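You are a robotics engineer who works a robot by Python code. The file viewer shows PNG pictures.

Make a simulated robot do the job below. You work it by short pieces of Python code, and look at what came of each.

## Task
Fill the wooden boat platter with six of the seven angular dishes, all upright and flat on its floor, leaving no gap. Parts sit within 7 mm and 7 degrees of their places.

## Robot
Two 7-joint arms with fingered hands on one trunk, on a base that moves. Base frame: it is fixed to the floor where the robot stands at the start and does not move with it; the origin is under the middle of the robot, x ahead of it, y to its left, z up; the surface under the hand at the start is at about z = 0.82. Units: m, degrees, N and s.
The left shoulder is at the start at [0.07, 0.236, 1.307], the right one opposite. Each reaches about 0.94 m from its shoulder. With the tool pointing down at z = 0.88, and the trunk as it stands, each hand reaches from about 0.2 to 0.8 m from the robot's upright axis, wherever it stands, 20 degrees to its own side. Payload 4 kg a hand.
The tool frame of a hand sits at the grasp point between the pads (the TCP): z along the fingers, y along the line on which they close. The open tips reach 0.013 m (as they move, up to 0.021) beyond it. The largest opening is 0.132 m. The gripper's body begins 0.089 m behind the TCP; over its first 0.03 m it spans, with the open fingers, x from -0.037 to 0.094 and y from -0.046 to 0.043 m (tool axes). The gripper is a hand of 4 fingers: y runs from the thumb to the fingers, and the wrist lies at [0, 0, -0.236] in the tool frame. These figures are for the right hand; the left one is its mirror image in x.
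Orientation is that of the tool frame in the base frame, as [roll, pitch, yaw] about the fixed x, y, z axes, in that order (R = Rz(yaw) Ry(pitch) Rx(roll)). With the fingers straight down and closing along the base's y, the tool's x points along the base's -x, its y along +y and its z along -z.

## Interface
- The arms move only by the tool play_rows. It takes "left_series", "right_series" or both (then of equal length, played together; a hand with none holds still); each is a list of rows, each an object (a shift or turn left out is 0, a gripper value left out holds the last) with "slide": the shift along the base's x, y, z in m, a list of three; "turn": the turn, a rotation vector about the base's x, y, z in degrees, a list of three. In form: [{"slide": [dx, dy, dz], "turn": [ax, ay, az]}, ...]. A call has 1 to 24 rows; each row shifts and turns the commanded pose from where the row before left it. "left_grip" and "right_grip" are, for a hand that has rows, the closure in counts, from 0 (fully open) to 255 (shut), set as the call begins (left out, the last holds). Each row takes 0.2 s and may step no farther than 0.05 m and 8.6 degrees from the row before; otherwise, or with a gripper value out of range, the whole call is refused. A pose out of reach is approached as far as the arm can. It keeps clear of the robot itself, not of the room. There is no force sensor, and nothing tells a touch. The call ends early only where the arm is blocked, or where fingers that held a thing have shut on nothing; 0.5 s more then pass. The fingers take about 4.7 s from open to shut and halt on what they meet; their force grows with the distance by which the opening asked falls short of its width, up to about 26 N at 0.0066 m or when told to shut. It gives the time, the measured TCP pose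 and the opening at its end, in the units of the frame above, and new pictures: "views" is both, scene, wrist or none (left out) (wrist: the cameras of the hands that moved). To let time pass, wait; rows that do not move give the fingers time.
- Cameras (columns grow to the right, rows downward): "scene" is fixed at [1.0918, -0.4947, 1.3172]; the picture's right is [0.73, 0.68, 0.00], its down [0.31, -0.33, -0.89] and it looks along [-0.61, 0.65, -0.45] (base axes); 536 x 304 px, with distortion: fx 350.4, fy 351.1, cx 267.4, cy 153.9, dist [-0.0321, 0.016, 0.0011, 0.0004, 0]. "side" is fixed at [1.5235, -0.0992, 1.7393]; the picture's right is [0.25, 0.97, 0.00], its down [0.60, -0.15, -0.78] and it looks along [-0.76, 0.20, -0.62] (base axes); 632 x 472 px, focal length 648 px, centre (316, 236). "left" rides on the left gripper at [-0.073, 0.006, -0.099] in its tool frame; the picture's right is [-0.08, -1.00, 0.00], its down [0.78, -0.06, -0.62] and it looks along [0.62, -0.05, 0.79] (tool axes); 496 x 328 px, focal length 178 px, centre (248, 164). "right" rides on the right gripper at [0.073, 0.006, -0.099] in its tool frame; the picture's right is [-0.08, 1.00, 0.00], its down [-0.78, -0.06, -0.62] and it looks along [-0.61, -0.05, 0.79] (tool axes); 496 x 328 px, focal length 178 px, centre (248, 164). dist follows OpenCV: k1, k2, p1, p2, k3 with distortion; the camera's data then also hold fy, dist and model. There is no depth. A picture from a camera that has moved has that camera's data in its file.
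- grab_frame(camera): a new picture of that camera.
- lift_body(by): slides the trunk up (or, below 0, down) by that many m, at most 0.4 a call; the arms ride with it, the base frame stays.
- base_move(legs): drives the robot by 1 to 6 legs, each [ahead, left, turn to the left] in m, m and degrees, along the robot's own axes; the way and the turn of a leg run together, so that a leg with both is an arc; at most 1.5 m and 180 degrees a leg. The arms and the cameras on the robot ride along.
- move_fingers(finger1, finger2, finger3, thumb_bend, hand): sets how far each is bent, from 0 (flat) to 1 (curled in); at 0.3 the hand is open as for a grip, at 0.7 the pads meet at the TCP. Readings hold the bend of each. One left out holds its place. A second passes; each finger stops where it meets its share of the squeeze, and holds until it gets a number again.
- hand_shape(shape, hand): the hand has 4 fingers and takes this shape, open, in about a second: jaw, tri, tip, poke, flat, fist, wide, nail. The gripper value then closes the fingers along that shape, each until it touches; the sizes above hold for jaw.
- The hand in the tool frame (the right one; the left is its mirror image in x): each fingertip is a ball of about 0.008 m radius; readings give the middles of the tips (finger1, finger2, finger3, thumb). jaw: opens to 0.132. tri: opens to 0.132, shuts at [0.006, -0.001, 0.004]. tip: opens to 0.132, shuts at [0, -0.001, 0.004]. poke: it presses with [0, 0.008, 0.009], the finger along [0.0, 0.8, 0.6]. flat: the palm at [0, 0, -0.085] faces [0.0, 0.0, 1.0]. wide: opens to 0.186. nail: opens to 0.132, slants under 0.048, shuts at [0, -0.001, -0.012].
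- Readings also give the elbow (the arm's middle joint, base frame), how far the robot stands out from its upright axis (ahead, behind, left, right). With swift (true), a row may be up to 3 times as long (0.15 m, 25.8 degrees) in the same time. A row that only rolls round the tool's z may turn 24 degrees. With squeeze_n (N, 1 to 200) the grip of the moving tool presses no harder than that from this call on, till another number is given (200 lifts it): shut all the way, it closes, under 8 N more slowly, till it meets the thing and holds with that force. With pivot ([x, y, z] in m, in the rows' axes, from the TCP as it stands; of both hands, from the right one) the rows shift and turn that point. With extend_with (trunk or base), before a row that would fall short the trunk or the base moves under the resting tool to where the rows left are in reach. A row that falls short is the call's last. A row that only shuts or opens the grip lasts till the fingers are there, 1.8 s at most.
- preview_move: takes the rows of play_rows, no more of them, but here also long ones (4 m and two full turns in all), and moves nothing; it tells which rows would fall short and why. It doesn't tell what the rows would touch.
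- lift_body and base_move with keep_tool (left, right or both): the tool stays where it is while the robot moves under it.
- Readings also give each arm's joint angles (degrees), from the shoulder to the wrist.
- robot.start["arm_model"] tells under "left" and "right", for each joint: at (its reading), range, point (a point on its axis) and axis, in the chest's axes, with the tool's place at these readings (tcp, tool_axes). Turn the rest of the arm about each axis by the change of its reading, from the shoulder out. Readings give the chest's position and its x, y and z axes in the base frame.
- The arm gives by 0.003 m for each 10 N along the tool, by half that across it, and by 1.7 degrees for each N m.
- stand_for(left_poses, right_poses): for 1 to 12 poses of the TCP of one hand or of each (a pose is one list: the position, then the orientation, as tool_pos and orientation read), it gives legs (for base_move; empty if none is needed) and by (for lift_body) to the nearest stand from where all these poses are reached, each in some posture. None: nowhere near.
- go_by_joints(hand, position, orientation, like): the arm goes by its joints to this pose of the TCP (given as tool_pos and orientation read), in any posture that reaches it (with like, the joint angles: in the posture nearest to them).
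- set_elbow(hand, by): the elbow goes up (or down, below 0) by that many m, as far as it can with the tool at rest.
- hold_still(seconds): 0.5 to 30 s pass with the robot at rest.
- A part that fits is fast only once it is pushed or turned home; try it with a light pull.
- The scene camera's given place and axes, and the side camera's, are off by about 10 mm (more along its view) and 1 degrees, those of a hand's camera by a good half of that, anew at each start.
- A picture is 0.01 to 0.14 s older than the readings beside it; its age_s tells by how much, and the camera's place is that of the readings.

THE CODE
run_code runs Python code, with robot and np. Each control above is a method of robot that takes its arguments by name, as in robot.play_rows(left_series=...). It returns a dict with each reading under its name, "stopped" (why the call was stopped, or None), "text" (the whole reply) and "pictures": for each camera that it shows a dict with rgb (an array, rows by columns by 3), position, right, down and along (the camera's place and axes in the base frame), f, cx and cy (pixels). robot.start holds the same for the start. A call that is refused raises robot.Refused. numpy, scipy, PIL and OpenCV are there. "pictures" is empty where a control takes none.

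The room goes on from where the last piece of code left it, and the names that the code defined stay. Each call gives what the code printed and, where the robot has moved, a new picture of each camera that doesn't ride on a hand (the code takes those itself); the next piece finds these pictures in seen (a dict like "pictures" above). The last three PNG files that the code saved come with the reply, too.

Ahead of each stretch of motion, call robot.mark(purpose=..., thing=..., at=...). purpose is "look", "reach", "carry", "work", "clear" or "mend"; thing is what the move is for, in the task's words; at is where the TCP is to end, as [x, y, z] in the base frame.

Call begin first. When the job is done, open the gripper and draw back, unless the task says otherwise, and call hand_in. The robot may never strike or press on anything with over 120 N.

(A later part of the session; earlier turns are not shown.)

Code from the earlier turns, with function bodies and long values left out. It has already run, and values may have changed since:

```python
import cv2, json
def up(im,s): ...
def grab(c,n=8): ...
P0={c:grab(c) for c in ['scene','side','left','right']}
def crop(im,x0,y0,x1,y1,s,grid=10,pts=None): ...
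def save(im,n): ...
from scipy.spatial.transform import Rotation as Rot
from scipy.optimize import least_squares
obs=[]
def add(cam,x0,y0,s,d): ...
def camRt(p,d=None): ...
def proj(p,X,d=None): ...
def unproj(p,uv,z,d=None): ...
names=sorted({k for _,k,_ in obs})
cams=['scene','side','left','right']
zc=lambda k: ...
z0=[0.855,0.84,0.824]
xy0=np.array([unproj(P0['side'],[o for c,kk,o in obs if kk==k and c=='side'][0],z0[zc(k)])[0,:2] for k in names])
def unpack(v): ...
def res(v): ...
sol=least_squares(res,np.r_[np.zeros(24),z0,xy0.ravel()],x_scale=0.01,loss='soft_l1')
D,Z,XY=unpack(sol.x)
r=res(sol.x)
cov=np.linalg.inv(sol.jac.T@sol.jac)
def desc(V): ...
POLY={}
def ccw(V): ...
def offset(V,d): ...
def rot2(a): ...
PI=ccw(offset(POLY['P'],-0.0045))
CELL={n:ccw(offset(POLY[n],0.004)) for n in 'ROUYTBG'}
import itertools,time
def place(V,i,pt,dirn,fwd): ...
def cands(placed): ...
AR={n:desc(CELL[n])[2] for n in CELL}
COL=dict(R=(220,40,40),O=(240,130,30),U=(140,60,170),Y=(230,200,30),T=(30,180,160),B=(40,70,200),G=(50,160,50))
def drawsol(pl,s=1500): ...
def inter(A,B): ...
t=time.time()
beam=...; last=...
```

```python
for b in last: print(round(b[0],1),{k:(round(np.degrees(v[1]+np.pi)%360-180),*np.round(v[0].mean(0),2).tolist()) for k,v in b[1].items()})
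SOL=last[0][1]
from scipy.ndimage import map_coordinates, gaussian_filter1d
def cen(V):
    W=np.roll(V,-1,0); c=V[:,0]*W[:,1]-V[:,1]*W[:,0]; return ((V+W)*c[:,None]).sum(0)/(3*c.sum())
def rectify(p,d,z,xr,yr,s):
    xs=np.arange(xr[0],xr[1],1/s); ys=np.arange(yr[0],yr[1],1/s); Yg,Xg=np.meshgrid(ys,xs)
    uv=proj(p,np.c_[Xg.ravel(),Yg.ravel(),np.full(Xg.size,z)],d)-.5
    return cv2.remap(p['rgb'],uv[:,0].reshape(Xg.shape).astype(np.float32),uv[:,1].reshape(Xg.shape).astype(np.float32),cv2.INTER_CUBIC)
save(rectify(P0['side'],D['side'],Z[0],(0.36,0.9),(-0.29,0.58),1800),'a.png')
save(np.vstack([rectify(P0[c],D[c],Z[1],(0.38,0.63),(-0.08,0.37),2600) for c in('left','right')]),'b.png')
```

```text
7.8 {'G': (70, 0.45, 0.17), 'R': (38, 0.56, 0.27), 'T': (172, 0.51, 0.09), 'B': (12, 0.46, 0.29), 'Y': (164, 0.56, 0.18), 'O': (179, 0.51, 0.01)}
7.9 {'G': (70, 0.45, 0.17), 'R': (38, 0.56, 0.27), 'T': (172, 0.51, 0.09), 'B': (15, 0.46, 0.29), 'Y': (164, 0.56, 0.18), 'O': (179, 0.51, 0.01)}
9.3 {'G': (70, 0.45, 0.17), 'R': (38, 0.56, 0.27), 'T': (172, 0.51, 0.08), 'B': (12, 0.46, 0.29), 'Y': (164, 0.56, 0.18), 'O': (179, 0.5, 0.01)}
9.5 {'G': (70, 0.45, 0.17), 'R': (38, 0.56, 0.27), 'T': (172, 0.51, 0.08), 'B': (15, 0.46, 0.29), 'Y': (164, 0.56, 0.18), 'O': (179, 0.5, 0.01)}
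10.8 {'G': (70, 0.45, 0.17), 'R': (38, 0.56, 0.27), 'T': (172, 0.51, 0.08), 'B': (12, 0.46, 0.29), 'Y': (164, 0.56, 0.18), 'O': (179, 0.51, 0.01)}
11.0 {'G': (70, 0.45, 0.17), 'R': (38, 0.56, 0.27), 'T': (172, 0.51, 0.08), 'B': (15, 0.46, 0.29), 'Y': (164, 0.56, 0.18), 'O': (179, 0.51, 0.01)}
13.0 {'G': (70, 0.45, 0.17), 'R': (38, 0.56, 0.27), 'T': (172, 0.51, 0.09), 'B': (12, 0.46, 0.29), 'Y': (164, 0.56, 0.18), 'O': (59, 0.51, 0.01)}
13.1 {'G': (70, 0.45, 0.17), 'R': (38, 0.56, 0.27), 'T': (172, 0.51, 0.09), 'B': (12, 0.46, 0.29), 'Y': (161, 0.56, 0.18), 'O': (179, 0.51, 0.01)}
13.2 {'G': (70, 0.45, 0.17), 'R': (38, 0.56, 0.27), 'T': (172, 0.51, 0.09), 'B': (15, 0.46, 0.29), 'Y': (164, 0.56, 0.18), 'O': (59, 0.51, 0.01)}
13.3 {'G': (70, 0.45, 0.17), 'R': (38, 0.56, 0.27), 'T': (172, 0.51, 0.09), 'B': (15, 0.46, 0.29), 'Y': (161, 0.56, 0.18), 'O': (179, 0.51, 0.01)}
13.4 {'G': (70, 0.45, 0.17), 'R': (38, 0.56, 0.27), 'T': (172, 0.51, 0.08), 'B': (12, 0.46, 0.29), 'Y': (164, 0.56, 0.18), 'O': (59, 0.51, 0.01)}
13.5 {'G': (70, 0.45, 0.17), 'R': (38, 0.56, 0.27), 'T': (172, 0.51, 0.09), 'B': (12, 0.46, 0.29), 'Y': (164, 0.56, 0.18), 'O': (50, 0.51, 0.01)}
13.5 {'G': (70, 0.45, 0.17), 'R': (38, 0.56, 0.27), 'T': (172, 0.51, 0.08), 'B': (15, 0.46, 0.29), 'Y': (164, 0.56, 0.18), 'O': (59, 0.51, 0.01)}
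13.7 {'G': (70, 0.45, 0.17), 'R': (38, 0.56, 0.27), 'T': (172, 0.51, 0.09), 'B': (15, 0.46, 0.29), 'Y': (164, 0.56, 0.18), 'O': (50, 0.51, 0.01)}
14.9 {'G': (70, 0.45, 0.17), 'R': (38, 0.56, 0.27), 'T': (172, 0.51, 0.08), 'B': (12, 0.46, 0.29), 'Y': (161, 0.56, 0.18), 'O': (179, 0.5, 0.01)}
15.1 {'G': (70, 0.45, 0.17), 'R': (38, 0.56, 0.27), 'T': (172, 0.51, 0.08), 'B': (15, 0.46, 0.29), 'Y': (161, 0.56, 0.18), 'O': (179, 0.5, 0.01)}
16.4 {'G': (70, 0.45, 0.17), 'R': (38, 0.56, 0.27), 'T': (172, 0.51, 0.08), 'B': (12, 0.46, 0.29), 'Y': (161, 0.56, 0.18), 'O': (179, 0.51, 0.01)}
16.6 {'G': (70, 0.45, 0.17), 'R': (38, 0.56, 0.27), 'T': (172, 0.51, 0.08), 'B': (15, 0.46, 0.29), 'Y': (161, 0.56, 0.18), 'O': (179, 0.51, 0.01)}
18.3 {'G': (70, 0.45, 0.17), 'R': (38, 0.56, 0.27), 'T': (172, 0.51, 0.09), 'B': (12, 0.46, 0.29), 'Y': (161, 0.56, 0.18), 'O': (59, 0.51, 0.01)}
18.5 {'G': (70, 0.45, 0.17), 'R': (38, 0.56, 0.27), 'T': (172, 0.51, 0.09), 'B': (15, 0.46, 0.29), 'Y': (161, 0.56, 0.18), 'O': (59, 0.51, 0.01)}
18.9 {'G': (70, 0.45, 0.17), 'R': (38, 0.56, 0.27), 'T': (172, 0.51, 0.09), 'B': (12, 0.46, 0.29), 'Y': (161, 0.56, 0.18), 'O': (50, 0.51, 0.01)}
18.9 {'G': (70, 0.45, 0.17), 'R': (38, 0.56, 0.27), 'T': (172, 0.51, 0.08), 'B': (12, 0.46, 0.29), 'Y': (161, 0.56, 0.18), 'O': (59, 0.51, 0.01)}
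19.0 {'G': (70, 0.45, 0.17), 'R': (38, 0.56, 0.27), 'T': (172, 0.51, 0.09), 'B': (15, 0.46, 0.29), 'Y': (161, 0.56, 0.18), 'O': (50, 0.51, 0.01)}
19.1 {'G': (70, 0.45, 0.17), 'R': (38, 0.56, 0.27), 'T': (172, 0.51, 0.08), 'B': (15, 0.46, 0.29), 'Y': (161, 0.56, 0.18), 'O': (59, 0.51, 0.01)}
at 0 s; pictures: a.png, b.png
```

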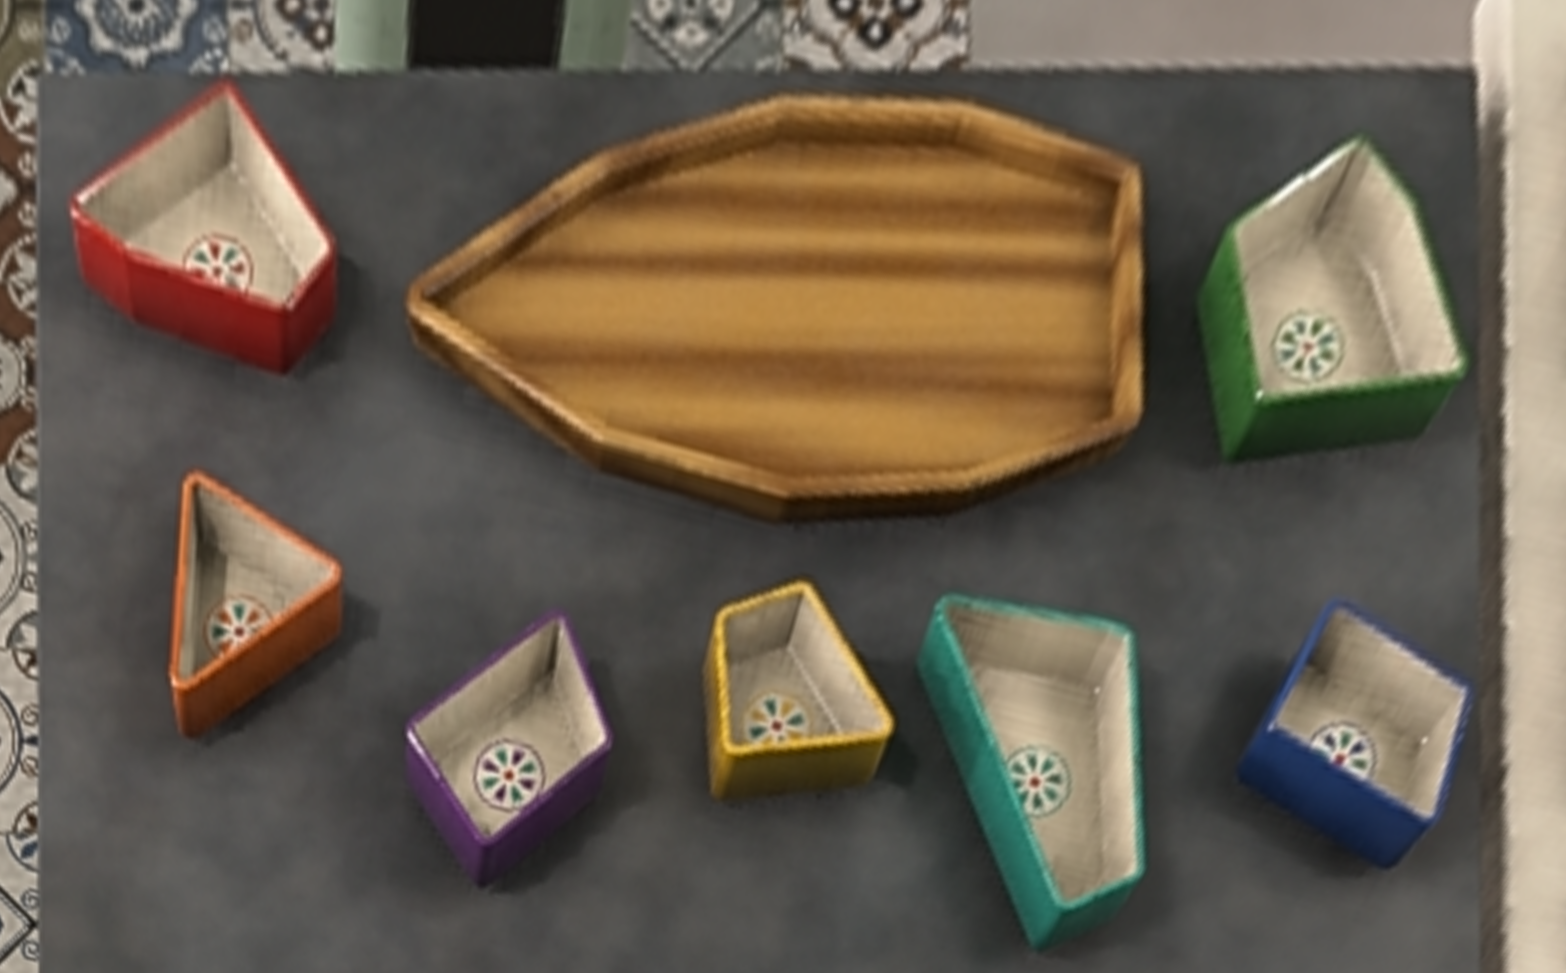

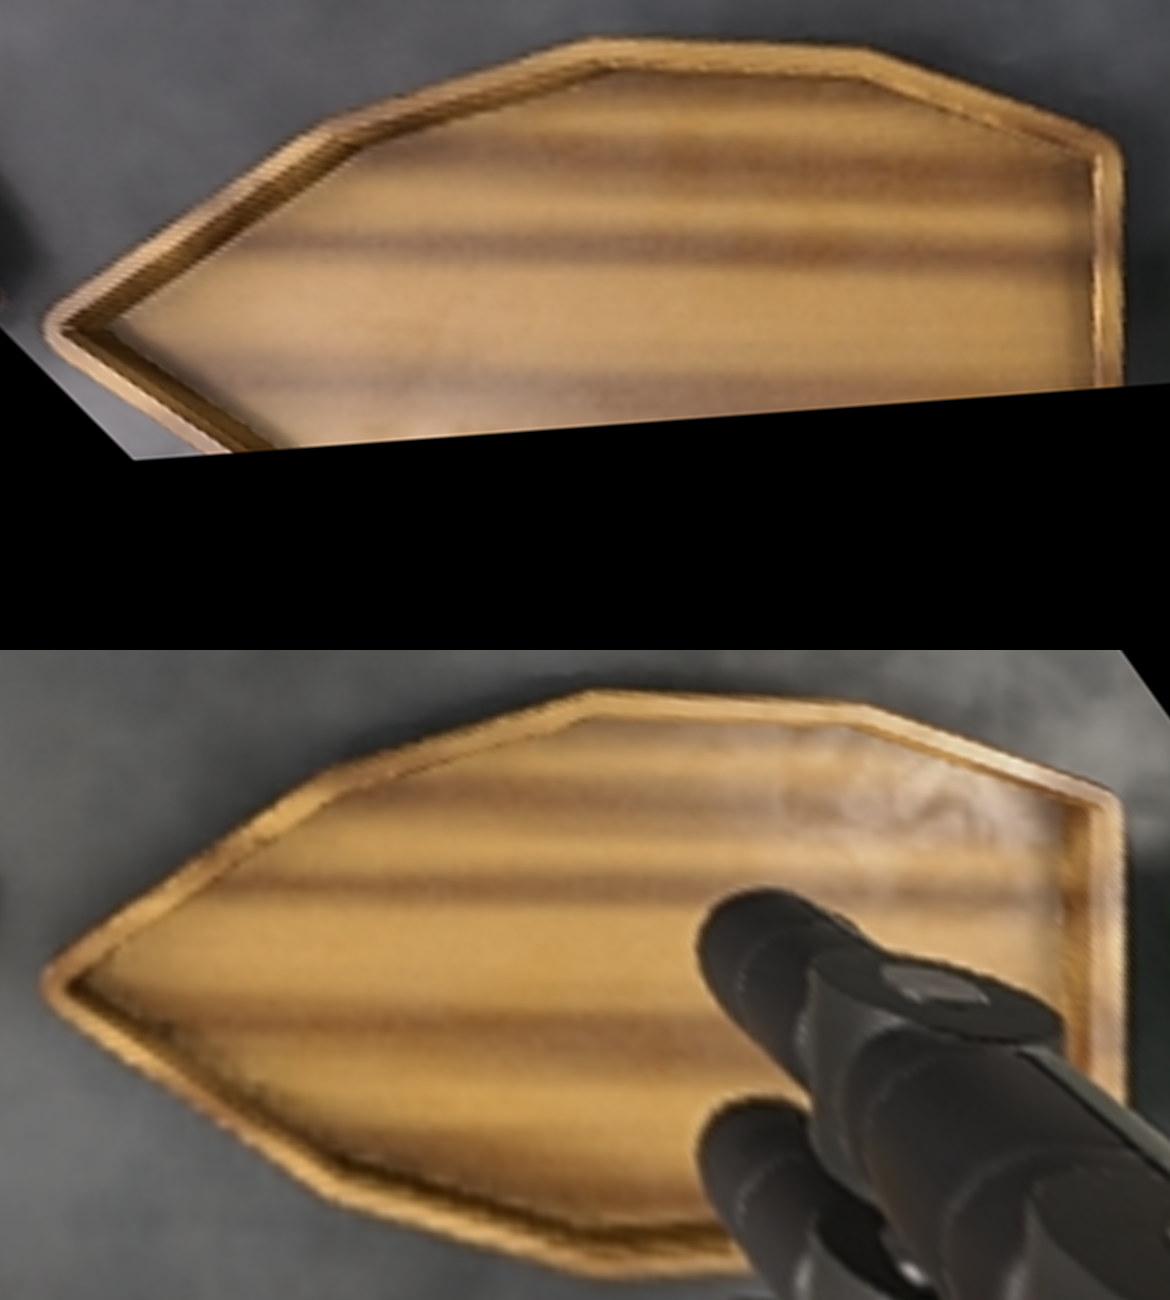

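```python
from scipy.sparse import lil_matrix
# ---- parameter store
V={}; PRI={}
def setp(k,v,mu=None,sd=None):
    V[k]=np.array(v,float).ravel()
    if sd is not None: PRI[k]=(np.array(mu if mu is not None else v,float).ravel()*np.ones(V[k].size),np.array(sd,float)*np.ones(V[k].size))
for c in cams:
    s=1 if c in('scene','side') else .55
    setp('cam_'+c,D[c],np.zeros(6),np.r_[.006,.006,.012,[np.radians(.6)]*3]*s)
setp('zt',[0.823],sd=.01); setp('h',[0.0345],sd=.005); setp('r',[.0016],sd=.001); setp('bo',[.001],sd=.002); setp('zm',[.004],sd=.001)
setp('ph',[.018],sd=.005); setp('pr',[.003],sd=.001); setp('pf',[.006],sd=.003); setp('pin',[-.008],sd=.005); setp('pbo',[0.0],sd=.005)
for c in cams: setp('eb_'+c,[0,0],sd=.2)
C0={}
for n in 'ROUYTBG':
    C0[n]=cen(POLY[n]); setp('sh_'+n,POLY[n]-C0[n],sd=.02); setp('pose_'+n+'0',np.r_[C0[n],0],sd=[1e-5]*3); setp('med_'+n,XY['m'+n]-C0[n],sd=.02)
C0['P']=np.array([.507,.17]); setp('sh_P',POLY['P']-C0['P'],sd=.02); setp('pose_P0',np.r_[C0['P'],0],sd=[1e-5]*3)
ONP=set()
def objT(st):
    q=V['pose_'+st]
    if len(q)==3:
        c,s=np.cos(q[2]),np.sin(q[2]); return np.array([[c,-s,0],[s,c,0],[0,0,1.]]),np.array([q[0],q[1],V['zt'][0]+(V['pf'][0] if st in ONP else 0)])
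    return Rot.from_euler('xyz',q[3:]).as_matrix(),q[:3]
def shp(n): return V['sh_'+n].reshape(-1,2)
def ring(st,typ):
    n=st[0]; S=shp(n)
    if n=='P': off,z={'out':(0,V['ph'][0]),'bot':(V['pbo'][0],0),'fl':(V['pin'][0],V['pf'][0])}[typ]
    else: off,z={'in':(0,V['h'][0]),'out':(0,V['h'][0]),'bot':(V['bo'][0],0)}[typ]
    if off: S=offset(S,off)
    R,t=objT(st); return np.c_[S,np.full(len(S),z)]@R.T+t
VIEWS={}
def addview(name,cam,p,states,own=True):
    VIEWS[name]=dict(cam=cam,p=p,states=list(states),E={},M={},ban=set())
    VIEWS[name]['R0'],VIEWS[name]['t0']=camRt(p)
    if cam in('left','right'): setp('v_'+name,np.zeros(6),sd=np.r_[[.0005]*3,[np.radians(.1)]*3])
def vd(name):
    d=V['cam_'+VIEWS[name]['cam']]
    return d+V['v_'+name] if 'v_'+name in V else d
def normpts(p,uv):
    K=np.array([[p['f'],0,p['cx']],[0,p.get('fy',p['f']),p['cy']],[0,0,1]])
    n=cv2.undistortPoints(np.array(uv,float)[:,None],K,np.array(p.get('dist',np.zeros(5))))[:,0]
    return np.c_[n,np.ones(len(n))]
HUE=dict(R=2,O=23,U=282,Y=46,T=168,B=224,G=112,P=34)
def hsv(c):
    h=cv2.cvtColor(np.clip(c,0,255).astype(np.float32).reshape(-1,1,3)/255,cv2.COLOR_RGB2HSV).reshape(c.shape); return h
def ishue(c,n,smin=.2,tol=22):
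    h=hsv(c); return (np.abs((h[...,0]-HUE[n]+180)%360-180)<tol)&(h[...,1]>smin)&(h[...,2]>.1)
def occluded(view,X,st,cp):
    occ=np.zeros(len(X),bool)
    for s2 in view['states']:
        if s2==st or s2[0]=='P': continue
        R,t=objT(s2); a=(X-t)@R; b=(cp-t)@R; S=offset(shp(s2[0]),.003); sg=np.sign(desc(S)[2])
        e=np.roll(S,-1,0)-S; nn=sg*np.c_[e[:,1],-e[:,0]]; N=np.r_[np.c_[nn,np.zeros(len(S))],[[0,0,1],[0,0,-1]]]; c=np.r_[(nn*S).sum(1),V['h'][0]+.002,0]
        da=a@N.T-c; db=(b@N.T-c)[None]; tt=da/(da-db+1e-12)
        lo=np.where((da>0)&(db<=0),tt,0).max(1); hi=np.where((da<=0)&(db>0),tt,1).min(1)
        occ|=(lo<hi)&~((da>0)&(db>0)).any(1)
    return occ
def measure(name,W=2.5,only=None):
    v=VIEWS[name]; p=v['p']; d=vd(name); R,cp=camRt(p,d); im=p['rgb'].astype(np.float32); H,Wd=im.shape[:2]
    for st in v['states']:
        if only and st not in only: continue
        for k in [k for k in v['E'] if k[0]==st]: del v['E'][k]
        n=st[0]; Ro,to=objT(st); up_=Ro[:,2]; sg=np.sign(desc(shp(n))[2])
        for typ in (('out','bot','fl') if n=='P' else ('in','out','bot')):
            if typ=='bot' and st in ONP: continue
            G=ring(st,typ)
            for i in range(len(G)):
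                if (st,typ,i) in v['ban']: continue
                A,B=G[i],G[(i+1)%len(G)]; L=np.linalg.norm(B-A); e=(B-A)/L; no=sg*np.cross(e,up_)
                w=cp-A; w=w-e*(w@e); w/=np.linalg.norm(w); face=w@no
                if w@up_<.15: continue
                if typ=='out' and face>(.1 if n=='P' else .0): continue
                if typ=='bot' and face<(.55 if n=='P' else .2): continue
                if typ=='fl' and face>-.25: continue
                m=np.cross(e,w); m*=np.sign(m@no)
                rr={'in':-V['r'][0],'out':V['pr'][0] if n=='P' else V['r'][0]}.get(typ,0)
                mg=.010 if n=='P' else .007
                s=np.linspace(mg,L-mg,40); X=A+s[:,None]*e+m*rr
                ok=(((X-cp)@R)[:,2]>.02)&~occluded(v,X,st,cp)
                if ok.sum()<8: continue
                X=X[ok]; s=s[ok]
                uv=proj(p,X,d); tg=proj(p,X+e*1e-4,d)-uv; tg/=np.linalg.norm(tg,axis=1)[:,None]
                nr=np.c_[tg[:,1],-tg[:,0]]; dm=((proj(p,X+m*1e-3,d)-uv)*nr).sum(1); nr*=np.sign(dm)[:,None]; ppm=np.abs(dm)
                ok=(uv[:,0]>4)&(uv[:,0]<Wd-4)&(uv[:,1]>4)&(uv[:,1]<H-4)
                if ok.sum()<8: continue
                uv,tg,nr,s,ppm=uv[ok],tg[ok],nr[ok],s[ok],ppm[ok]
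                o=np.arange(-W-2.5,W+2.51,.25); Q=uv[:,None]+o[None,:,None]*nr[:,None]-.5
                pr=np.mean([np.stack([map_coordinates(im[...,c],[Q[...,1]+k*tg[:,1:2],Q[...,0]+k*tg[:,0:1]],order=1,mode='nearest') for c in range(3)],-1) for k in(-1,0,1)],0)
                if typ=='in': f=pr.min(-1)
                elif typ=='fl': f=pr[...,0]
                elif n=='P': f=pr[...,0]-.5*pr[...,2] if typ=='out' else pr[...,0]-pr[...,2]*1.3
                else: f=pr.max(-1)-pr.min(-1)*(.5 if typ=='out' else 1.0)
                g=-gaussian_filter1d(f,2,axis=1,order=1)*4
                j=np.argmax(g[:,10:-10],1)+10; ar=np.arange(len(j)); g0,g1,g2=g[ar,j-1],g[ar,j],g[ar,j+1]
                ok=(g1>=g0)&(g1>=g2)&(g1>(6 if typ!='in' else 10))
                off=o[j]+.25*.5*(g0-g2)/(g0-2*g1+g2-1e-9)
                ci,co=pr[ar,j-5],pr[ar,j+5]
                if typ=='in':
                    hi=hsv(pr[ar,j-9]); ok&=ishue(co,n,.15,35)&(hi[:,1]<.4)&(hi[:,2]>.3)
                elif typ=='fl': ok&=ishue(ci,n)&ishue(co,n)
                else: ok&=ishue(ci,n,.2,30)&(hsv(pr[ar,j+9])[:,1]<.3)&(hsv(pr[ar,j+9])[:,2]<.62)
                if ok.sum()<8: continue
                a=((uv-uv[0])@tg[len(tg)//2])[ok]; of=off[ok]; best=None; th=.3+.1*ppm.mean()
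                ii,jj=np.triu_indices(len(a),4); sl=(of[jj]-of[ii])/(a[jj]-a[ii]); er=np.abs(of[None]-of[ii,None]-sl[:,None]*(a[None]-a[ii,None]))
                inl=er[np.argmin(np.minimum(er,th).sum(1))]<th
                if inl.sum()<8 or inl.sum()<.55*len(a) or np.ptp(a[inl])<5: continue
                cf=np.polyfit(a[inl],of[inl],1); idx=np.where(ok)[0][inl]; sel=[int(len(idx)*.17),len(idx)-1-int(len(idx)*.17)]
                pts=np.array([uv[idx[q]]+nr[idx[q]]*np.polyval(cf,a[inl][q]) for q in sel])
                sd=np.hypot({'in':.15,'out':.2,'bot':.4,'fl':.4}[typ]*np.sqrt(1+20/np.ptp(a[inl])),ppm[idx[sel]]*{'in':.15,'out':.2,'bot':.4,'fl':.4}[typ])
                v['E'][(st,typ,i)]=dict(uv=pts,n=normpts(p,pts),ppm=ppm[idx[sel]],sd=sd,all=uv[idx]+nr[idx]*off[idx,None])
def vres(name,detail=False):
    v=VIEWS[name]; d=vd(name); cp=v['t0']+v['R0']@d[:3]; R=v['R0']@cv2.Rodrigues(d[3:6])[0]; out=[]; keys=[]
    grp={}
    for k in v['E']: grp.setdefault(k[:2],[]).append(k)
    eb=V['eb_'+v['cam']]
    for (st,typ),ks in grp.items():
        G=ring(st,typ); I=np.repeat([k[2] for k in ks],2); A=G[I]; e=G[(I+1)%len(G)]-A
        ray=np.concatenate([v['E'][k]['n'] for k in ks])@R.T; m=np.cross(e,ray); m/=np.linalg.norm(m,axis=1)[:,None]
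        m*=np.sign(((A+e/2-G.mean(0))*m).sum(1))[:,None]
        rr={'in':-V['r'][0],'out':V['pr'][0] if st[0]=='P' else V['r'][0]}.get(typ,0)
        dist=((cp-A)*m).sum(1)-rr
        out.append((dist*1000*np.concatenate([v['E'][k]['ppm'] for k in ks])-(eb[0] if typ=='in' else eb[1] if typ=='out' else 0))/np.concatenate([v['E'][k]['sd'] for k in ks])); keys+=ks
    for st,uv in v['M'].items():
        Ro,to=objT(st); out.append((proj(v['p'],Ro@np.r_[V['med_'+st[0]],V['zm']]+to,d)[0]-uv)/.25); keys.append((st,'med'))
    r=np.concatenate(out) if out else np.zeros(0)
    return (r,keys) if detail else r
GL=['zt','h','r','bo','zm','ph','pr','pf','pin','pbo']
def deps(name):
    v=VIEWS[name]; sts={k[0] for k in v['E']}|set(v['M'])
    return set(GL+['cam_'+v['cam'],'eb_'+v['cam'],'v_'+name]+['pose_'+s for s in sts]+['sh_'+s[0] for s in sts]+['med_'+s[0] for s in v['M']])
SD={}
def solve(keys=None,views=None,it=4):
    views=views or list(VIEWS); dp={n:deps(n) for n in views}
    keys=[k for k in (keys or list(V)) if any(k in dp[n] for n in views)]
    ix={};N=0
    for k in keys: ix[k]=N; N+=V[k].size
    for _ in range(it):
        Hs=np.eye(N)*1e-3; g=np.zeros(N); rs=[]
        for n in views:
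            r=vres(n); rs.append(r)
            if not len(r): continue
            w=1/(1+(r/2)**2); J=np.zeros((len(r),N))
            for k in keys:
                if k not in dp[n]: continue
                for j in range(V[k].size):
                    V[k][j]+=1e-6; J[:,ix[k]+j]=(vres(n)-r)/1e-6; V[k][j]-=1e-6
            Hs+=J.T@(J*w[:,None]); g+=J.T@(w*r)
        for k in keys:
            if k in PRI:
                mu,sd=PRI[k]; a=np.arange(V[k].size)+ix[k]; Hs[a,a]+=1/sd**2; g[a]+=(V[k]-mu)/sd**2
        Cv=np.linalg.inv(Hs); dx=-Cv@g
        for k in keys: V[k]+=dx[ix[k]:ix[k]+V[k].size]; SD[k]=np.sqrt(np.diag(Cv))[ix[k]:ix[k]+V[k].size]
    r=np.concatenate([vres(n) for n in views]); return len(r),float(np.median(np.abs(r))*1.48),float(np.mean(np.abs(r)>3))
def overlay(name,box=None,s=3,model=True):
    v=VIEWS[name]; im=v['p']['rgb']; x0,y0,x1,y1=box or (0,0,im.shape[1],im.shape[0]); c=crop(im,x0,y0,x1,y1,s,grid=0)
    f=lambda uv:np.round(((uv-[x0,y0])*s-.5)*16).astype(np.int32)
    R,cp=camRt(v['p'],vd(name))
    if model:
      for st in v['states']:
        for typ in (['out','fl'] if st[0]=='P' else ['in']):
            G=ring(st,typ); G=np.concatenate([np.linspace(G[i-1],G[i],12) for i in range(len(G))]); G=G[((G-cp)@R)[:,2]>.02]
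            if len(G)>1: cv2.polylines(c,[f(proj(v['p'],G,vd(name)))],False,(255,0,255),1,cv2.LINE_AA,4)
    for k,e in v['E'].items():
        for q in f(e['all']): cv2.circle(c,tuple(int(a) for a in q),16,{'in':(0,0,255),'out':(0,255,0),'bot':(0,255,255),'fl':(255,255,255)}[k[1]],-1,cv2.LINE_AA,4)
    return c
CUR={n:n+'0' for n in 'ROUYTBGP'}
for c in cams: addview(c+'0',c,P0[c],CUR.values())
for c,k,o in obs:
    if k[0]=='m': VIEWS[c+'0']['M'][k[1]+'0']=o
t=time.time()
for W in (2.5,1.5):
    for n in VIEWS: measure(n,W)
    print(solve(it=3),time.time()-t)
def report():
    for c in cams: print(c,(V['cam_'+c][:3]*1000).round(1),np.degrees(V['cam_'+c][3:]).round(2),V['eb_'+c].round(2),'sd',(SD['cam_'+c][:3]*1000).round(1))
    print({k:(round(float(V[k][0])*1000,1),round(float(SD[k][0])*1000,1)) for k in GL})
report()
for n in 'ROUYTBGP': print(n,[np.round(x,1) for x in desc(shp(n))])
save(overlay('side0',(100,195,545,410),3.5),'a.png'); save(overlay('right0',(140,30,496,230),4),'b.png'); save(overlay('scene0',(120,110,440,290),4.5),'c.png')
```

```text
(330, 0.6027082228747779, 0.06060606060606061) 3.5972867012023926
(340, 0.643448820808323, 0.03823529411764706) 7.266146898269653
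scene [7.3 3.2 5.4] [ 0.35 -0.37  1.14] [0.34 0.01] sd [2.9 2.9 4.9]
side [ -2.9 -10.9  14. ] [-0.75  0.25  0.52] [ 0.13 -0.14] sd [3.4 3.1 6.5]
left [-1.9  1.  11.7] [-0.06  0.17 -0.13] [-0.05  0.35] sd [2.4 2.5 3. ]
right [-2.9  4.   8.7] [ 0.24 -0.04  0.63] [0.4  0.07] sd [2.2 2.5 2.8]
{'zt': (823.3, 3.2), 'h': (34.7, 0.6), 'r': (1.4, 0.1), 'bo': (-1.3, 0.5), 'zm': (3.7, 0.6), 'ph': (20.0, 0.9), 'pr': (3.0, 0.9), 'pf': (6.7, 1.2), 'pin': (-6.0, 1.1), 'pbo': (-1.3, 1.2)}
R [array([114.1, 106.9,  42.3,  91.9,  44.6]), array([ 72.1,  86. , 109.5, 109.1, 163.3]), np.float64(-94.5)]
O [array([107.3, 116.9, 129. ]), array([58.5, 70.1, 51.4]), np.float64(-59.0)]
U [array([108.8,  77.6,  90.5,  78.4]), array([ 92.5,  73.6, 108.8,  85. ]), np.float64(-75.9)]
Y [array([ 52.9, 100.5,  97.7,  79.3]), array([105.6, 102. ,  65.1,  87.3]), np.float64(-64.7)]
T [array([115.7, 138.4,  51.5, 193.6]), array([ 58.6, 101.3, 113.8,  86.2]), np.float64(-128.3)]
B [array([ 88.6,  80.4, 108.4,  79.6]), array([ 85. , 109.4,  72.5,  93.1]), np.float64(-76.7)]
G [array([ 92. ,  46. ,  95.7, 115.9,  95. ]), array([111. ,  94.5, 160.5,  79.7,  94.3]), np.float64(-125.8)]
P [array([137.2, 105.9, 100.7, 104. , 140.7, 106.1,  98. , 105. , 138.6]), array([ 68.7, 162.5, 161.2, 162.8, 109.2, 108.7, 163.5, 161.3, 162.2]), np.float64(-660.8)]
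at 0 s; pictures: a.png, b.png, c.png
```

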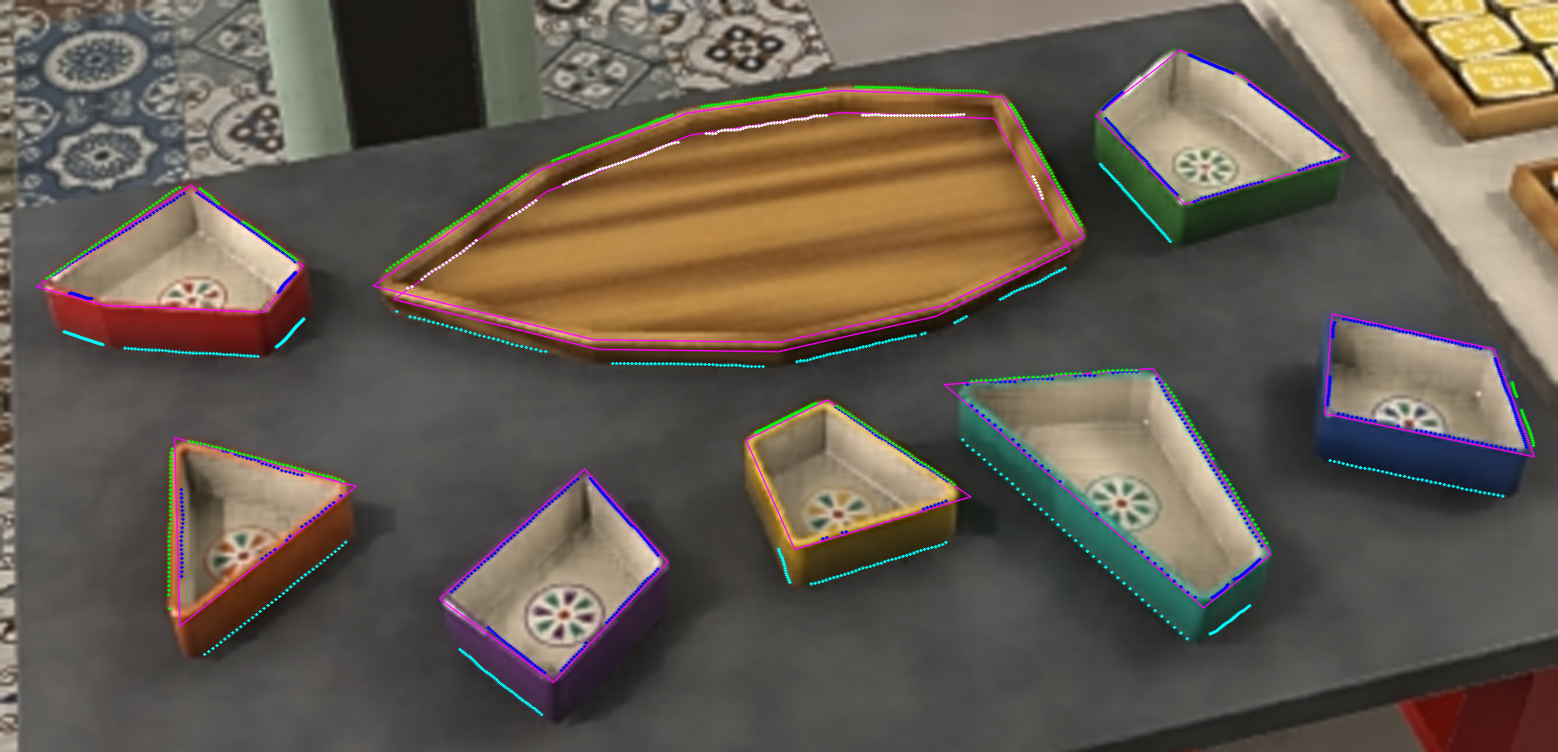

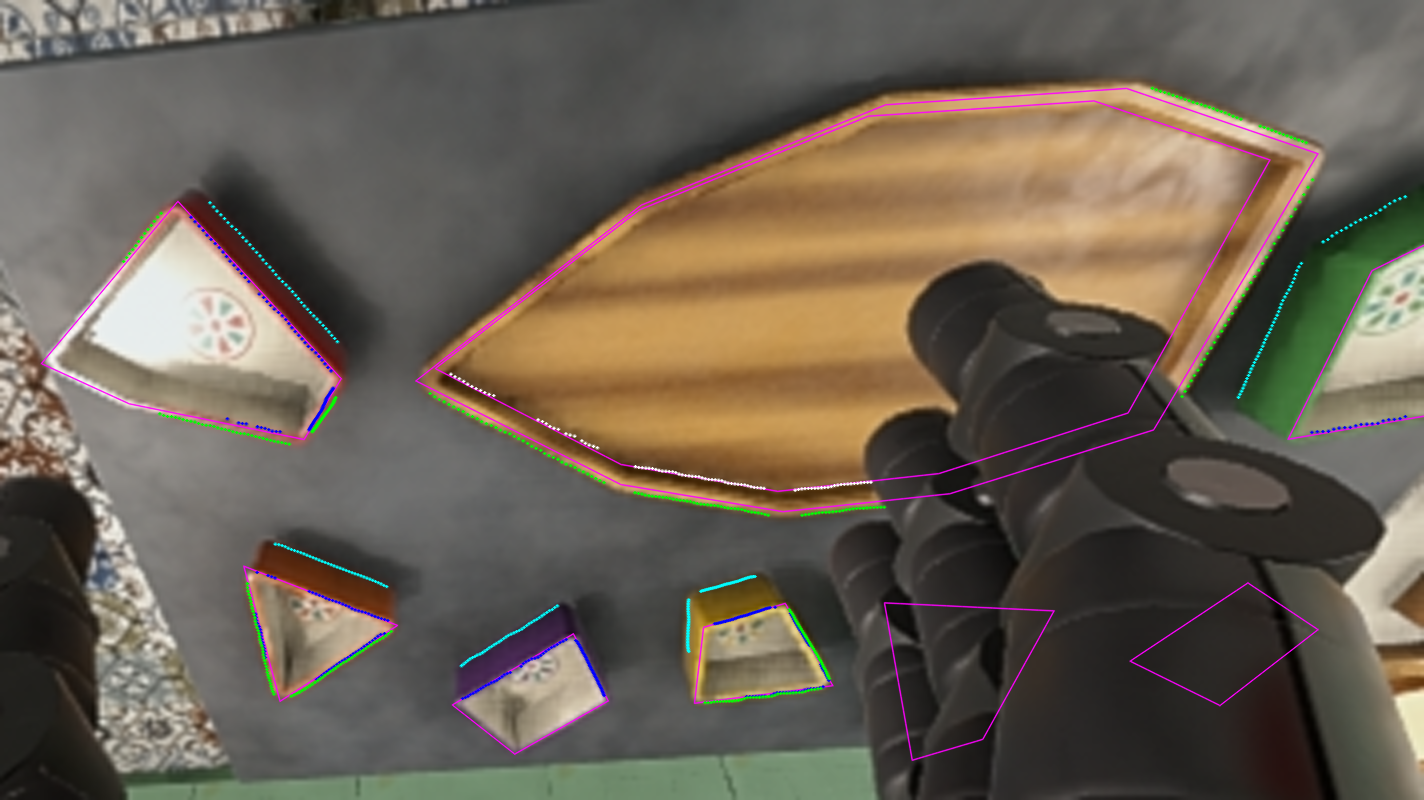

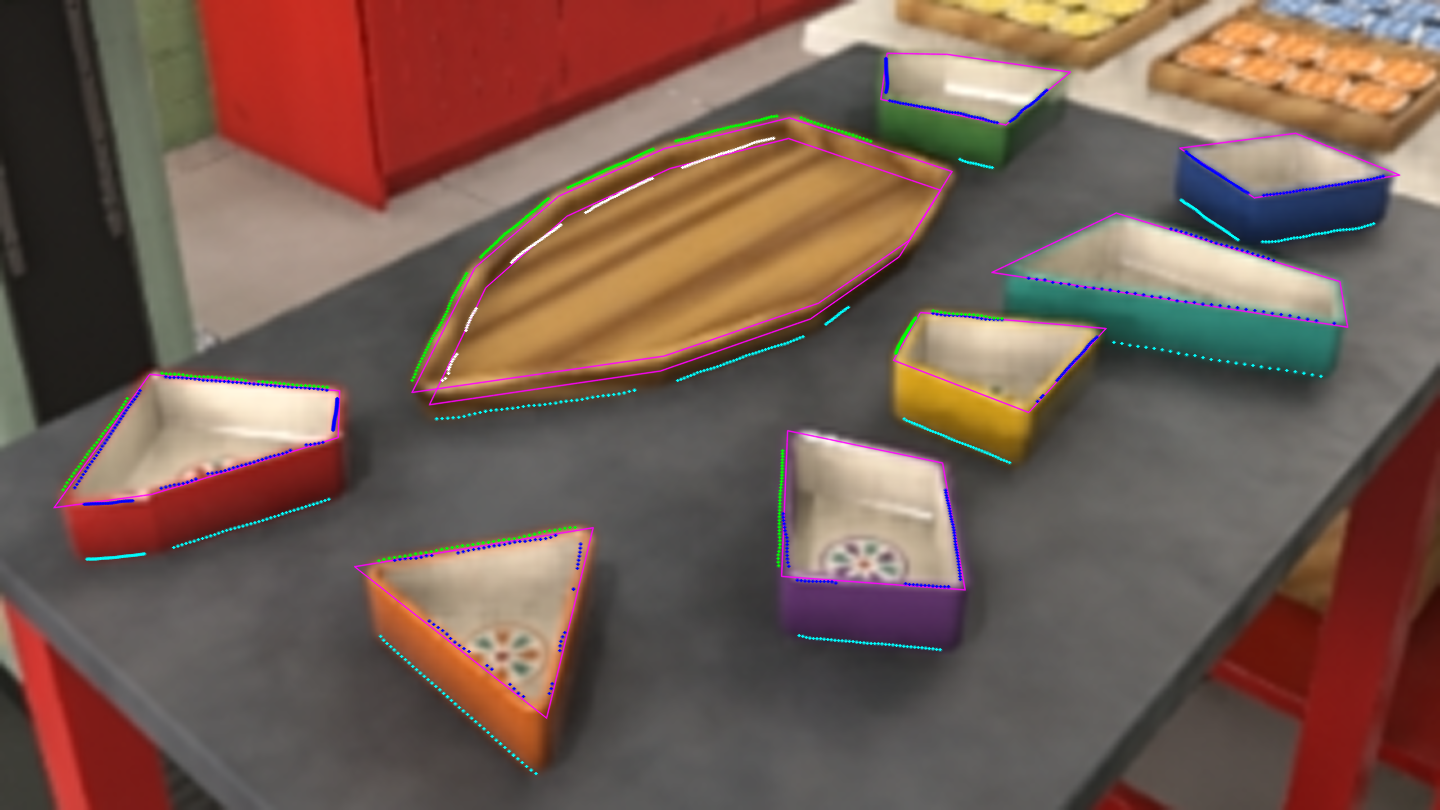

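```python
SIX='OTGYBR'
TG={n:np.r_[cen(SOL[n][0]),(SOL[n][1]+np.pi)%(2*np.pi)-np.pi] for n in SIX}
def world(n,q): return shp(n)@rot2(q[2]).T+q[:2]
def edges(W):
    e=np.roll(W,-1,0)-W; L=np.linalg.norm(e,axis=1); e=e/L[:,None]; return e,-np.c_[e[:,1],-e[:,0]],L
PAIRS=[]
Wd={n:world(n,TG[n]) for n in SIX}; Wd['P']=world('P',V['pose_P0'])
for a in SIX:
    ea,na,La=edges(Wd[a])
    for b in SIX[SIX.index(a)+1:]+'P':
        eb,nb_,Lb=edges(Wd[b])
        for i in range(len(ea)):
            for j in range(len(eb)):
                if na[i]@nb_[j]*(1 if b=='P' else -1)>np.cos(np.radians(10)) and abs((Wd[a][i]+ea[i]*La[i]/2-Wd[b][j])@nb_[j])<.018:
                    s=sorted([(Wd[b][j]-Wd[a][i])@ea[i],(Wd[b][j]+eb[j]*Lb[j]-Wd[a][i])@ea[i]]); lo,hi=max(s[0],0),min(s[1],La[i])
                    if hi-lo>.02: PAIRS.append((a,i,b,j,lo+.005,hi-.005))
def gaps(Q):
    Wd={n:world(n,Q[n]) for n in Q}; Wd['P']=world('P',V['pose_'+CUR['P']]); E={n:edges(Wd[n]) for n in Wd}; out={}
    for a,i,b,j,lo,hi in PAIRS:
        if a in Wd and b in Wd: out[(a,i,b,j)]=np.array([(Wd[a][i]+E[a][0][i]*s-Wd[b][j])@E[b][1][j]*(-1 if b=='P' else 1) for s in(lo,hi)])
    return out
def tile(fixed={},verbose=True):
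    fr=[n for n in SIX if n not in fixed]
    def f(x):
        Q=dict(fixed); Q.update({n:x[2+3*k:5+3*k] for k,n in enumerate(fr)})
        return np.concatenate([(g-(x[0] if k[2]=='P' else x[1]))*1000 for k,g in gaps(Q).items()])
    s=least_squares(f,np.r_[.009,.006,np.concatenate([TG[n] for n in fr])],x_scale=.01)
    Q=dict(fixed); Q.update({n:s.x[2+3*k:5+3*k] for k,n in enumerate(fr)})
    print('centre-line gaps (rim, dish) mm',s.x[:2]*1000,'rms',np.sqrt(np.mean(s.fun**2)))
    if verbose: print({''.join(map(str,k)):(g*1000).round(1).tolist() for k,g in gaps(Q).items()})
    return Q
TG=tile()
for n in SIX:
    print(n,C0[n],'->',TG[n][:2],round(np.degrees(TG[n][2]),1))
    e,nn,L=edges(shp(n))
    for i in range(len(e)):
        print('    edge',i,'L',round(L[i]*1000),'normal now',round(np.degrees(np.arctan2(nn[i,1],nn[i,0]))),'then',round((np.degrees(np.arctan2(nn[i,1],nn[i,0])+TG[n][2])+180)%360-180),'dist',round(shp(n)[i]@nn[i]*1000),'com at',round(-shp(n)[i]@e[i]*1000),[p[2] for p in PAIRS if p[:2]==(n,i)]+[p[0] for p in PAIRS if p[2:4]==(n,i)])
def drawplan(Q,s=3000):
    im=np.full((int(.3*s),int(.5*s),3),255,np.uint8)
    f=lambda V_:np.round(np.c_[(V_[:,1]+0.1)*s,(V_[:,0]-0.36)*s]).astype(np.int32)
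    Wp=world('P',V['pose_'+CUR['P']])
    for o in (V['pin'][0],.003): cv2.polylines(im,[f(offset(Wp,o))],True,(0,0,0),1)
    for n,q in Q.items():
        W=world(n,q); cv2.polylines(im,[f(W)],True,COL[n],int(.003*s))
        for i in range(len(W)): cv2.putText(im,str(i),tuple(f((.8*(W[i]+W[(i+1)%len(W)])/2+.2*q[:2])[None])[0].tolist()),0,.7,(0,0,0),2)
    return im
save(drawplan(TG),'a.png')
```

```text
centre-line gaps (rim, dish) mm [7.5258 5.0642] rms 1.0620702662105248
{'O2T1': [7.0, 3.7], 'O0P8': [6.2, 9.4], 'O1P0': [7.4, 8.2], 'T3G0': [7.5, 5.7], 'T3Y1': [3.1, 4.6], 'T0P7': [6.7, 8.3], 'T2P1': [7.7, 7.2], 'G4Y2': [5.3, 2.7], 'G3B3': [6.0, 4.7], 'G3R0': [6.4, 6.1], 'G1P1': [8.0, 7.9], 'G2P2': [6.3, 7.2], 'Y3R0': [4.4, 3.7], 'Y0P6': [7.3, 6.8], 'B2R1': [5.3, 4.7], 'B0P3': [7.6, 7.3], 'B1P4': [8.1, 7.6], 'R2P4': [8.2, 7.1], 'R3P5': [9.4, 5.9], 'R4P6': [8.0, 6.9]}
O [ 0.6808 -0.1592] -> [0.5065 0.014 ] 178.2
    edge 0 L 107 normal now 146 then -36 dist 39 com at 56 ['P']
    edge 1 L 117 normal now 36 then -146 dist 35 com at 54 ['P']
    edge 2 L 129 normal now -93 then 86 dist 27 com at 66 ['T']
T [0.7689 0.2995] -> [0.5178 0.0867] 171.7
    edge 0 L 116 normal now 171 then -17 dist 69 com at 88 ['P']
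    edge 1 L 138 normal now 92 then -96 dist 41 com at 62 ['O']
    edge 2 L 51 normal now 26 then -162 dist 86 com at 7 ['P']
    edge 3 L 194 normal now -68 then 104 dist 39 com at 89 ['G', 'Y']
G [0.5173 0.4549] -> [0.4594 0.1799] 70.2
    edge 0 L 92 normal now -147 then -77 dist 59 com at 39 ['T']
    edge 1 L 46 normal now 127 then -163 dist 57 com at 55 ['P']
    edge 2 L 96 normal now 108 then 178 dist 51 com at 28 ['P']
    edge 3 L 116 normal now 7 then 77 dist 58 com at 62 ['B', 'R']
    edge 4 L 95 normal now -78 then -8 dist 58 com at 54 ['Y']
Y [0.7351 0.1489] -> [0.5606 0.1794] 164.1
    edge 0 L 53 normal now -161 then 3 dist 48 com at 26 ['P']
    edge 1 L 100 normal now 121 then -75 dist 36 com at 41 ['T']
    edge 2 L 98 normal now 6 then 170 dist 38 com at 58 ['G']
    edge 3 L 79 normal now -87 then 77 dist 38 com at 40 ['R']
B [0.7546 0.4738] -> [0.4695 0.2936] 15.1
    edge 0 L 89 normal now 146 then 161 dist 40 com at 54 ['P']
    edge 1 L 80 normal now 76 then 91 dist 46 com at 27 ['P']
    edge 2 L 108 normal now -32 then -17 dist 37 com at 60 ['R']
    edge 3 L 80 normal now -119 then -104 dist 50 com at 35 ['G']
R [ 0.4751 -0.1714] -> [0.5549 0.2721] 40.2
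    edge 0 L 114 normal now -143 then -103 dist 47 com at 65 ['G', 'Y']
    edge 1 L 107 normal now 123 then 163 dist 45 com at 50 ['B']
    edge 2 L 42 normal now 52 then 92 dist 68 com at 24 ['P']
    edge 3 L 92 normal now -19 then 21 dist 40 com at 59 ['P']
    edge 4 L 45 normal now -36 then 5 dist 48 com at -20 ['P']
at 0 s; pictures: a.png
```

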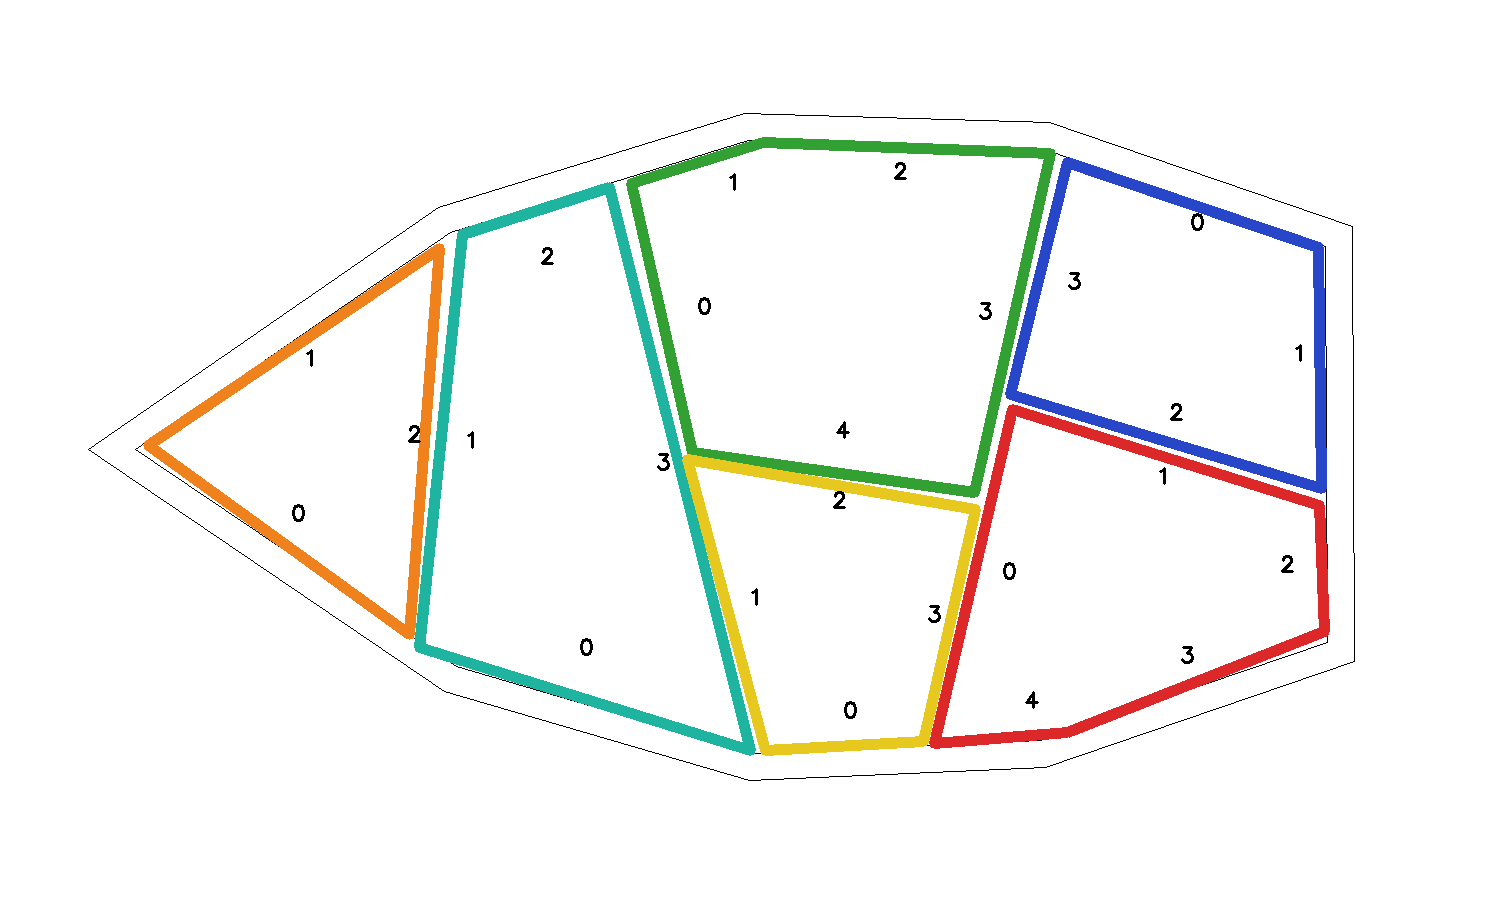

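```python
def Rtool(phi): return Rot.from_euler('xyz',[180,0,phi+90],degrees=True)
def pose(x,y,z,phi): return [x,y,z,180,0,(phi+90+180)%360-180]
LP=[(.769,.30,.86,102),(.518,.087,.87,274),(.755,.474,.86,146),(.47,.294,.87,161),(.517,.455,.86,105),(.459,.18,.87,175),(.69,.133,.855,199),(.608,.182,.86,363)]
RP=[(.48,-.165,.86,224),(.555,.282,.87,264),(.648,-.137,.855,146),(.538,-.01,.86,324)]
print(robot.stand_for(left_poses=[pose(*p) for p in LP],right_poses=[pose(*p) for p in RP])['text'])
def prev(hand,pts,dx,dy=0):
    p=np.array(robot.start[hand+'_tool_pos']); ph=90; rows=[]
    for x,y,z,phi in pts:
        q=np.array([x-dx,y-dy,z]); rows.append(dict(slide=(q-p).tolist(),turn=[0,0,phi-ph])); p=q; ph=phi
    return rows
for dx in (0.0,0.08,0.12):
    l=prev('left',LP,dx); r=[dict(slide=[0,-.15,0])]+[dict(slide=[0,0,0])]*(len(l)-1)
    print(dx,'L',robot.preview_move(left_series=l,right_series=r)['text'])
    r=prev('right',RP,dx); l=[dict(slide=[0,.17,-.1])]+[dict(slide=[0,0,0])]*(len(r)-1)
    o=robot.preview_move(left_series=l,right_series=r); print(dx,'R',o['text'])
print(o.keys())
save(crop(P0['side']['rgb'],140,0,460,170,5),'a.png')
```

```text
legs: [[0.225, 0.15, 0.0]]
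by: 0.1
0.0 L left hand would fall short: row 1, 2, 3, 4, 6, 7, 8 (row 1: joint 1, 2 at its end (1 is at the shoulder); short by 0.2 m and 5.0 degrees; another posture of the arm reaches the last pose; with extend_with the robot looks for a place from which the rows are in reach)
left fingertips at the last pose, as now bent (base frame): [[0.681, 0.162, 0.856], [0.68, 0.185, 0.856], [0.679, 0.208, 0.856], [0.53, 0.177, 0.857]]
right fingertips at the last pose, as now bent (base frame): [[0.384, -0.125, 1.101], [0.407, -0.125, 1.101], [0.43, -0.125, 1.101], [0.407, -0.274, 1.102]]
0.0 R right hand would fall short: row 2, 3 (row 2: joint 2 at its end (1 is at the shoulder); short by 0.125 m and 11.0 degrees; another posture of the arm reaches the last pose; with extend_with the robot looks for a place from which the rows are in reach)
left fingertips at the last pose, as now bent (base frame): [[0.455, 0.598, 1.032], [0.432, 0.598, 1.032], [0.409, 0.598, 1.032], [0.432, 0.448, 1.033]]
right fingertips at the last pose, as now bent (base frame): [[0.611, -0.036, 0.855], [0.597, -0.054, 0.855], [0.584, -0.073, 0.855], [0.477, 0.033, 0.856]]
0.08 L left hand would fall short: row 1, 2, 3, 4, 6, 7, 8 (row 1: joint 1, 2 at its end (1 is at the shoulder); short by 0.133 m and 4.0 degrees; another posture of the arm reaches the last pose; with extend_with the robot looks for a place from which the rows are in reach)
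left fingertips at the last pose, as now bent (base frame): [[0.601, 0.162, 0.856], [0.6, 0.185, 0.856], [0.599, 0.208, 0.856], [0.45, 0.177, 0.857]]
right fingertips at the last pose, as now bent (base frame): [[0.384, -0.125, 1.101], [0.407, -0.125, 1.101], [0.43, -0.125, 1.101], [0.407, -0.274, 1.102]]
0.08 R right hand would fall short: row 2, 3 (row 2: joint 2 at its end (1 is at the shoulder); short by 0.091 m and 8.0 degrees; another posture of the arm reaches the last pose; with extend_with the robot looks for a place from which the rows are in reach)
left fingertips at the last pose, as now bent (base frame): [[0.455, 0.598, 1.032], [0.432, 0.598, 1.032], [0.409, 0.598, 1.032], [0.432, 0.448, 1.033]]
right fingertips at the last pose, as now bent (base frame): [[0.531, -0.036, 0.855], [0.517, -0.054, 0.855], [0.504, -0.073, 0.855], [0.397, 0.033, 0.856]]
0.12 L left hand would fall short: row 1, 2, 3, 4, 6, 7, 8 (row 1: joint 1, 2 at its end (1 is at the shoulder); short by 0.102 m and 4.0 degrees; another posture of the arm reaches the last pose; with extend_with the robot looks for a place from which the rows are in reach)
left fingertips at the last pose, as now bent (base frame): [[0.561, 0.162, 0.856], [0.56, 0.185, 0.856], [0.559, 0.208, 0.856], [0.41, 0.177, 0.857]]
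right fingertips at the last pose, as now bent (base frame): [[0.384, -0.125, 1.101], [0.407, -0.125, 1.101], [0.43, -0.125, 1.101], [0.407, -0.274, 1.102]]
0.12 R right hand would fall short: row 2, 3 (row 2: joint 2, 5 at its end (1 is at the shoulder); short by 0.079 m and 7.0 degrees; another posture of the arm reaches the last pose; with extend_with the robot looks for a place from which the rows are in reach)
left fingertips at the last pose, as now bent (base frame): [[0.455, 0.598, 1.032], [0.432, 0.598, 1.032], [0.409, 0.598, 1.032], [0.432, 0.448, 1.033]]
right fingertips at the last pose, as now bent (base frame): [[0.491, -0.036, 0.855], [0.477, -0.054, 0.855], [0.464, -0.073, 0.855], [0.357, 0.033, 0.856]]
dict_keys(['stopped', 'text', 'right hand would fall short', 'left fingertips at the last pose, as now bent (base frame)', 'right fingertips at the last pose, as now bent (base frame)', 'pictures'])
at 0 s; pictures: scene, side, a.png
```

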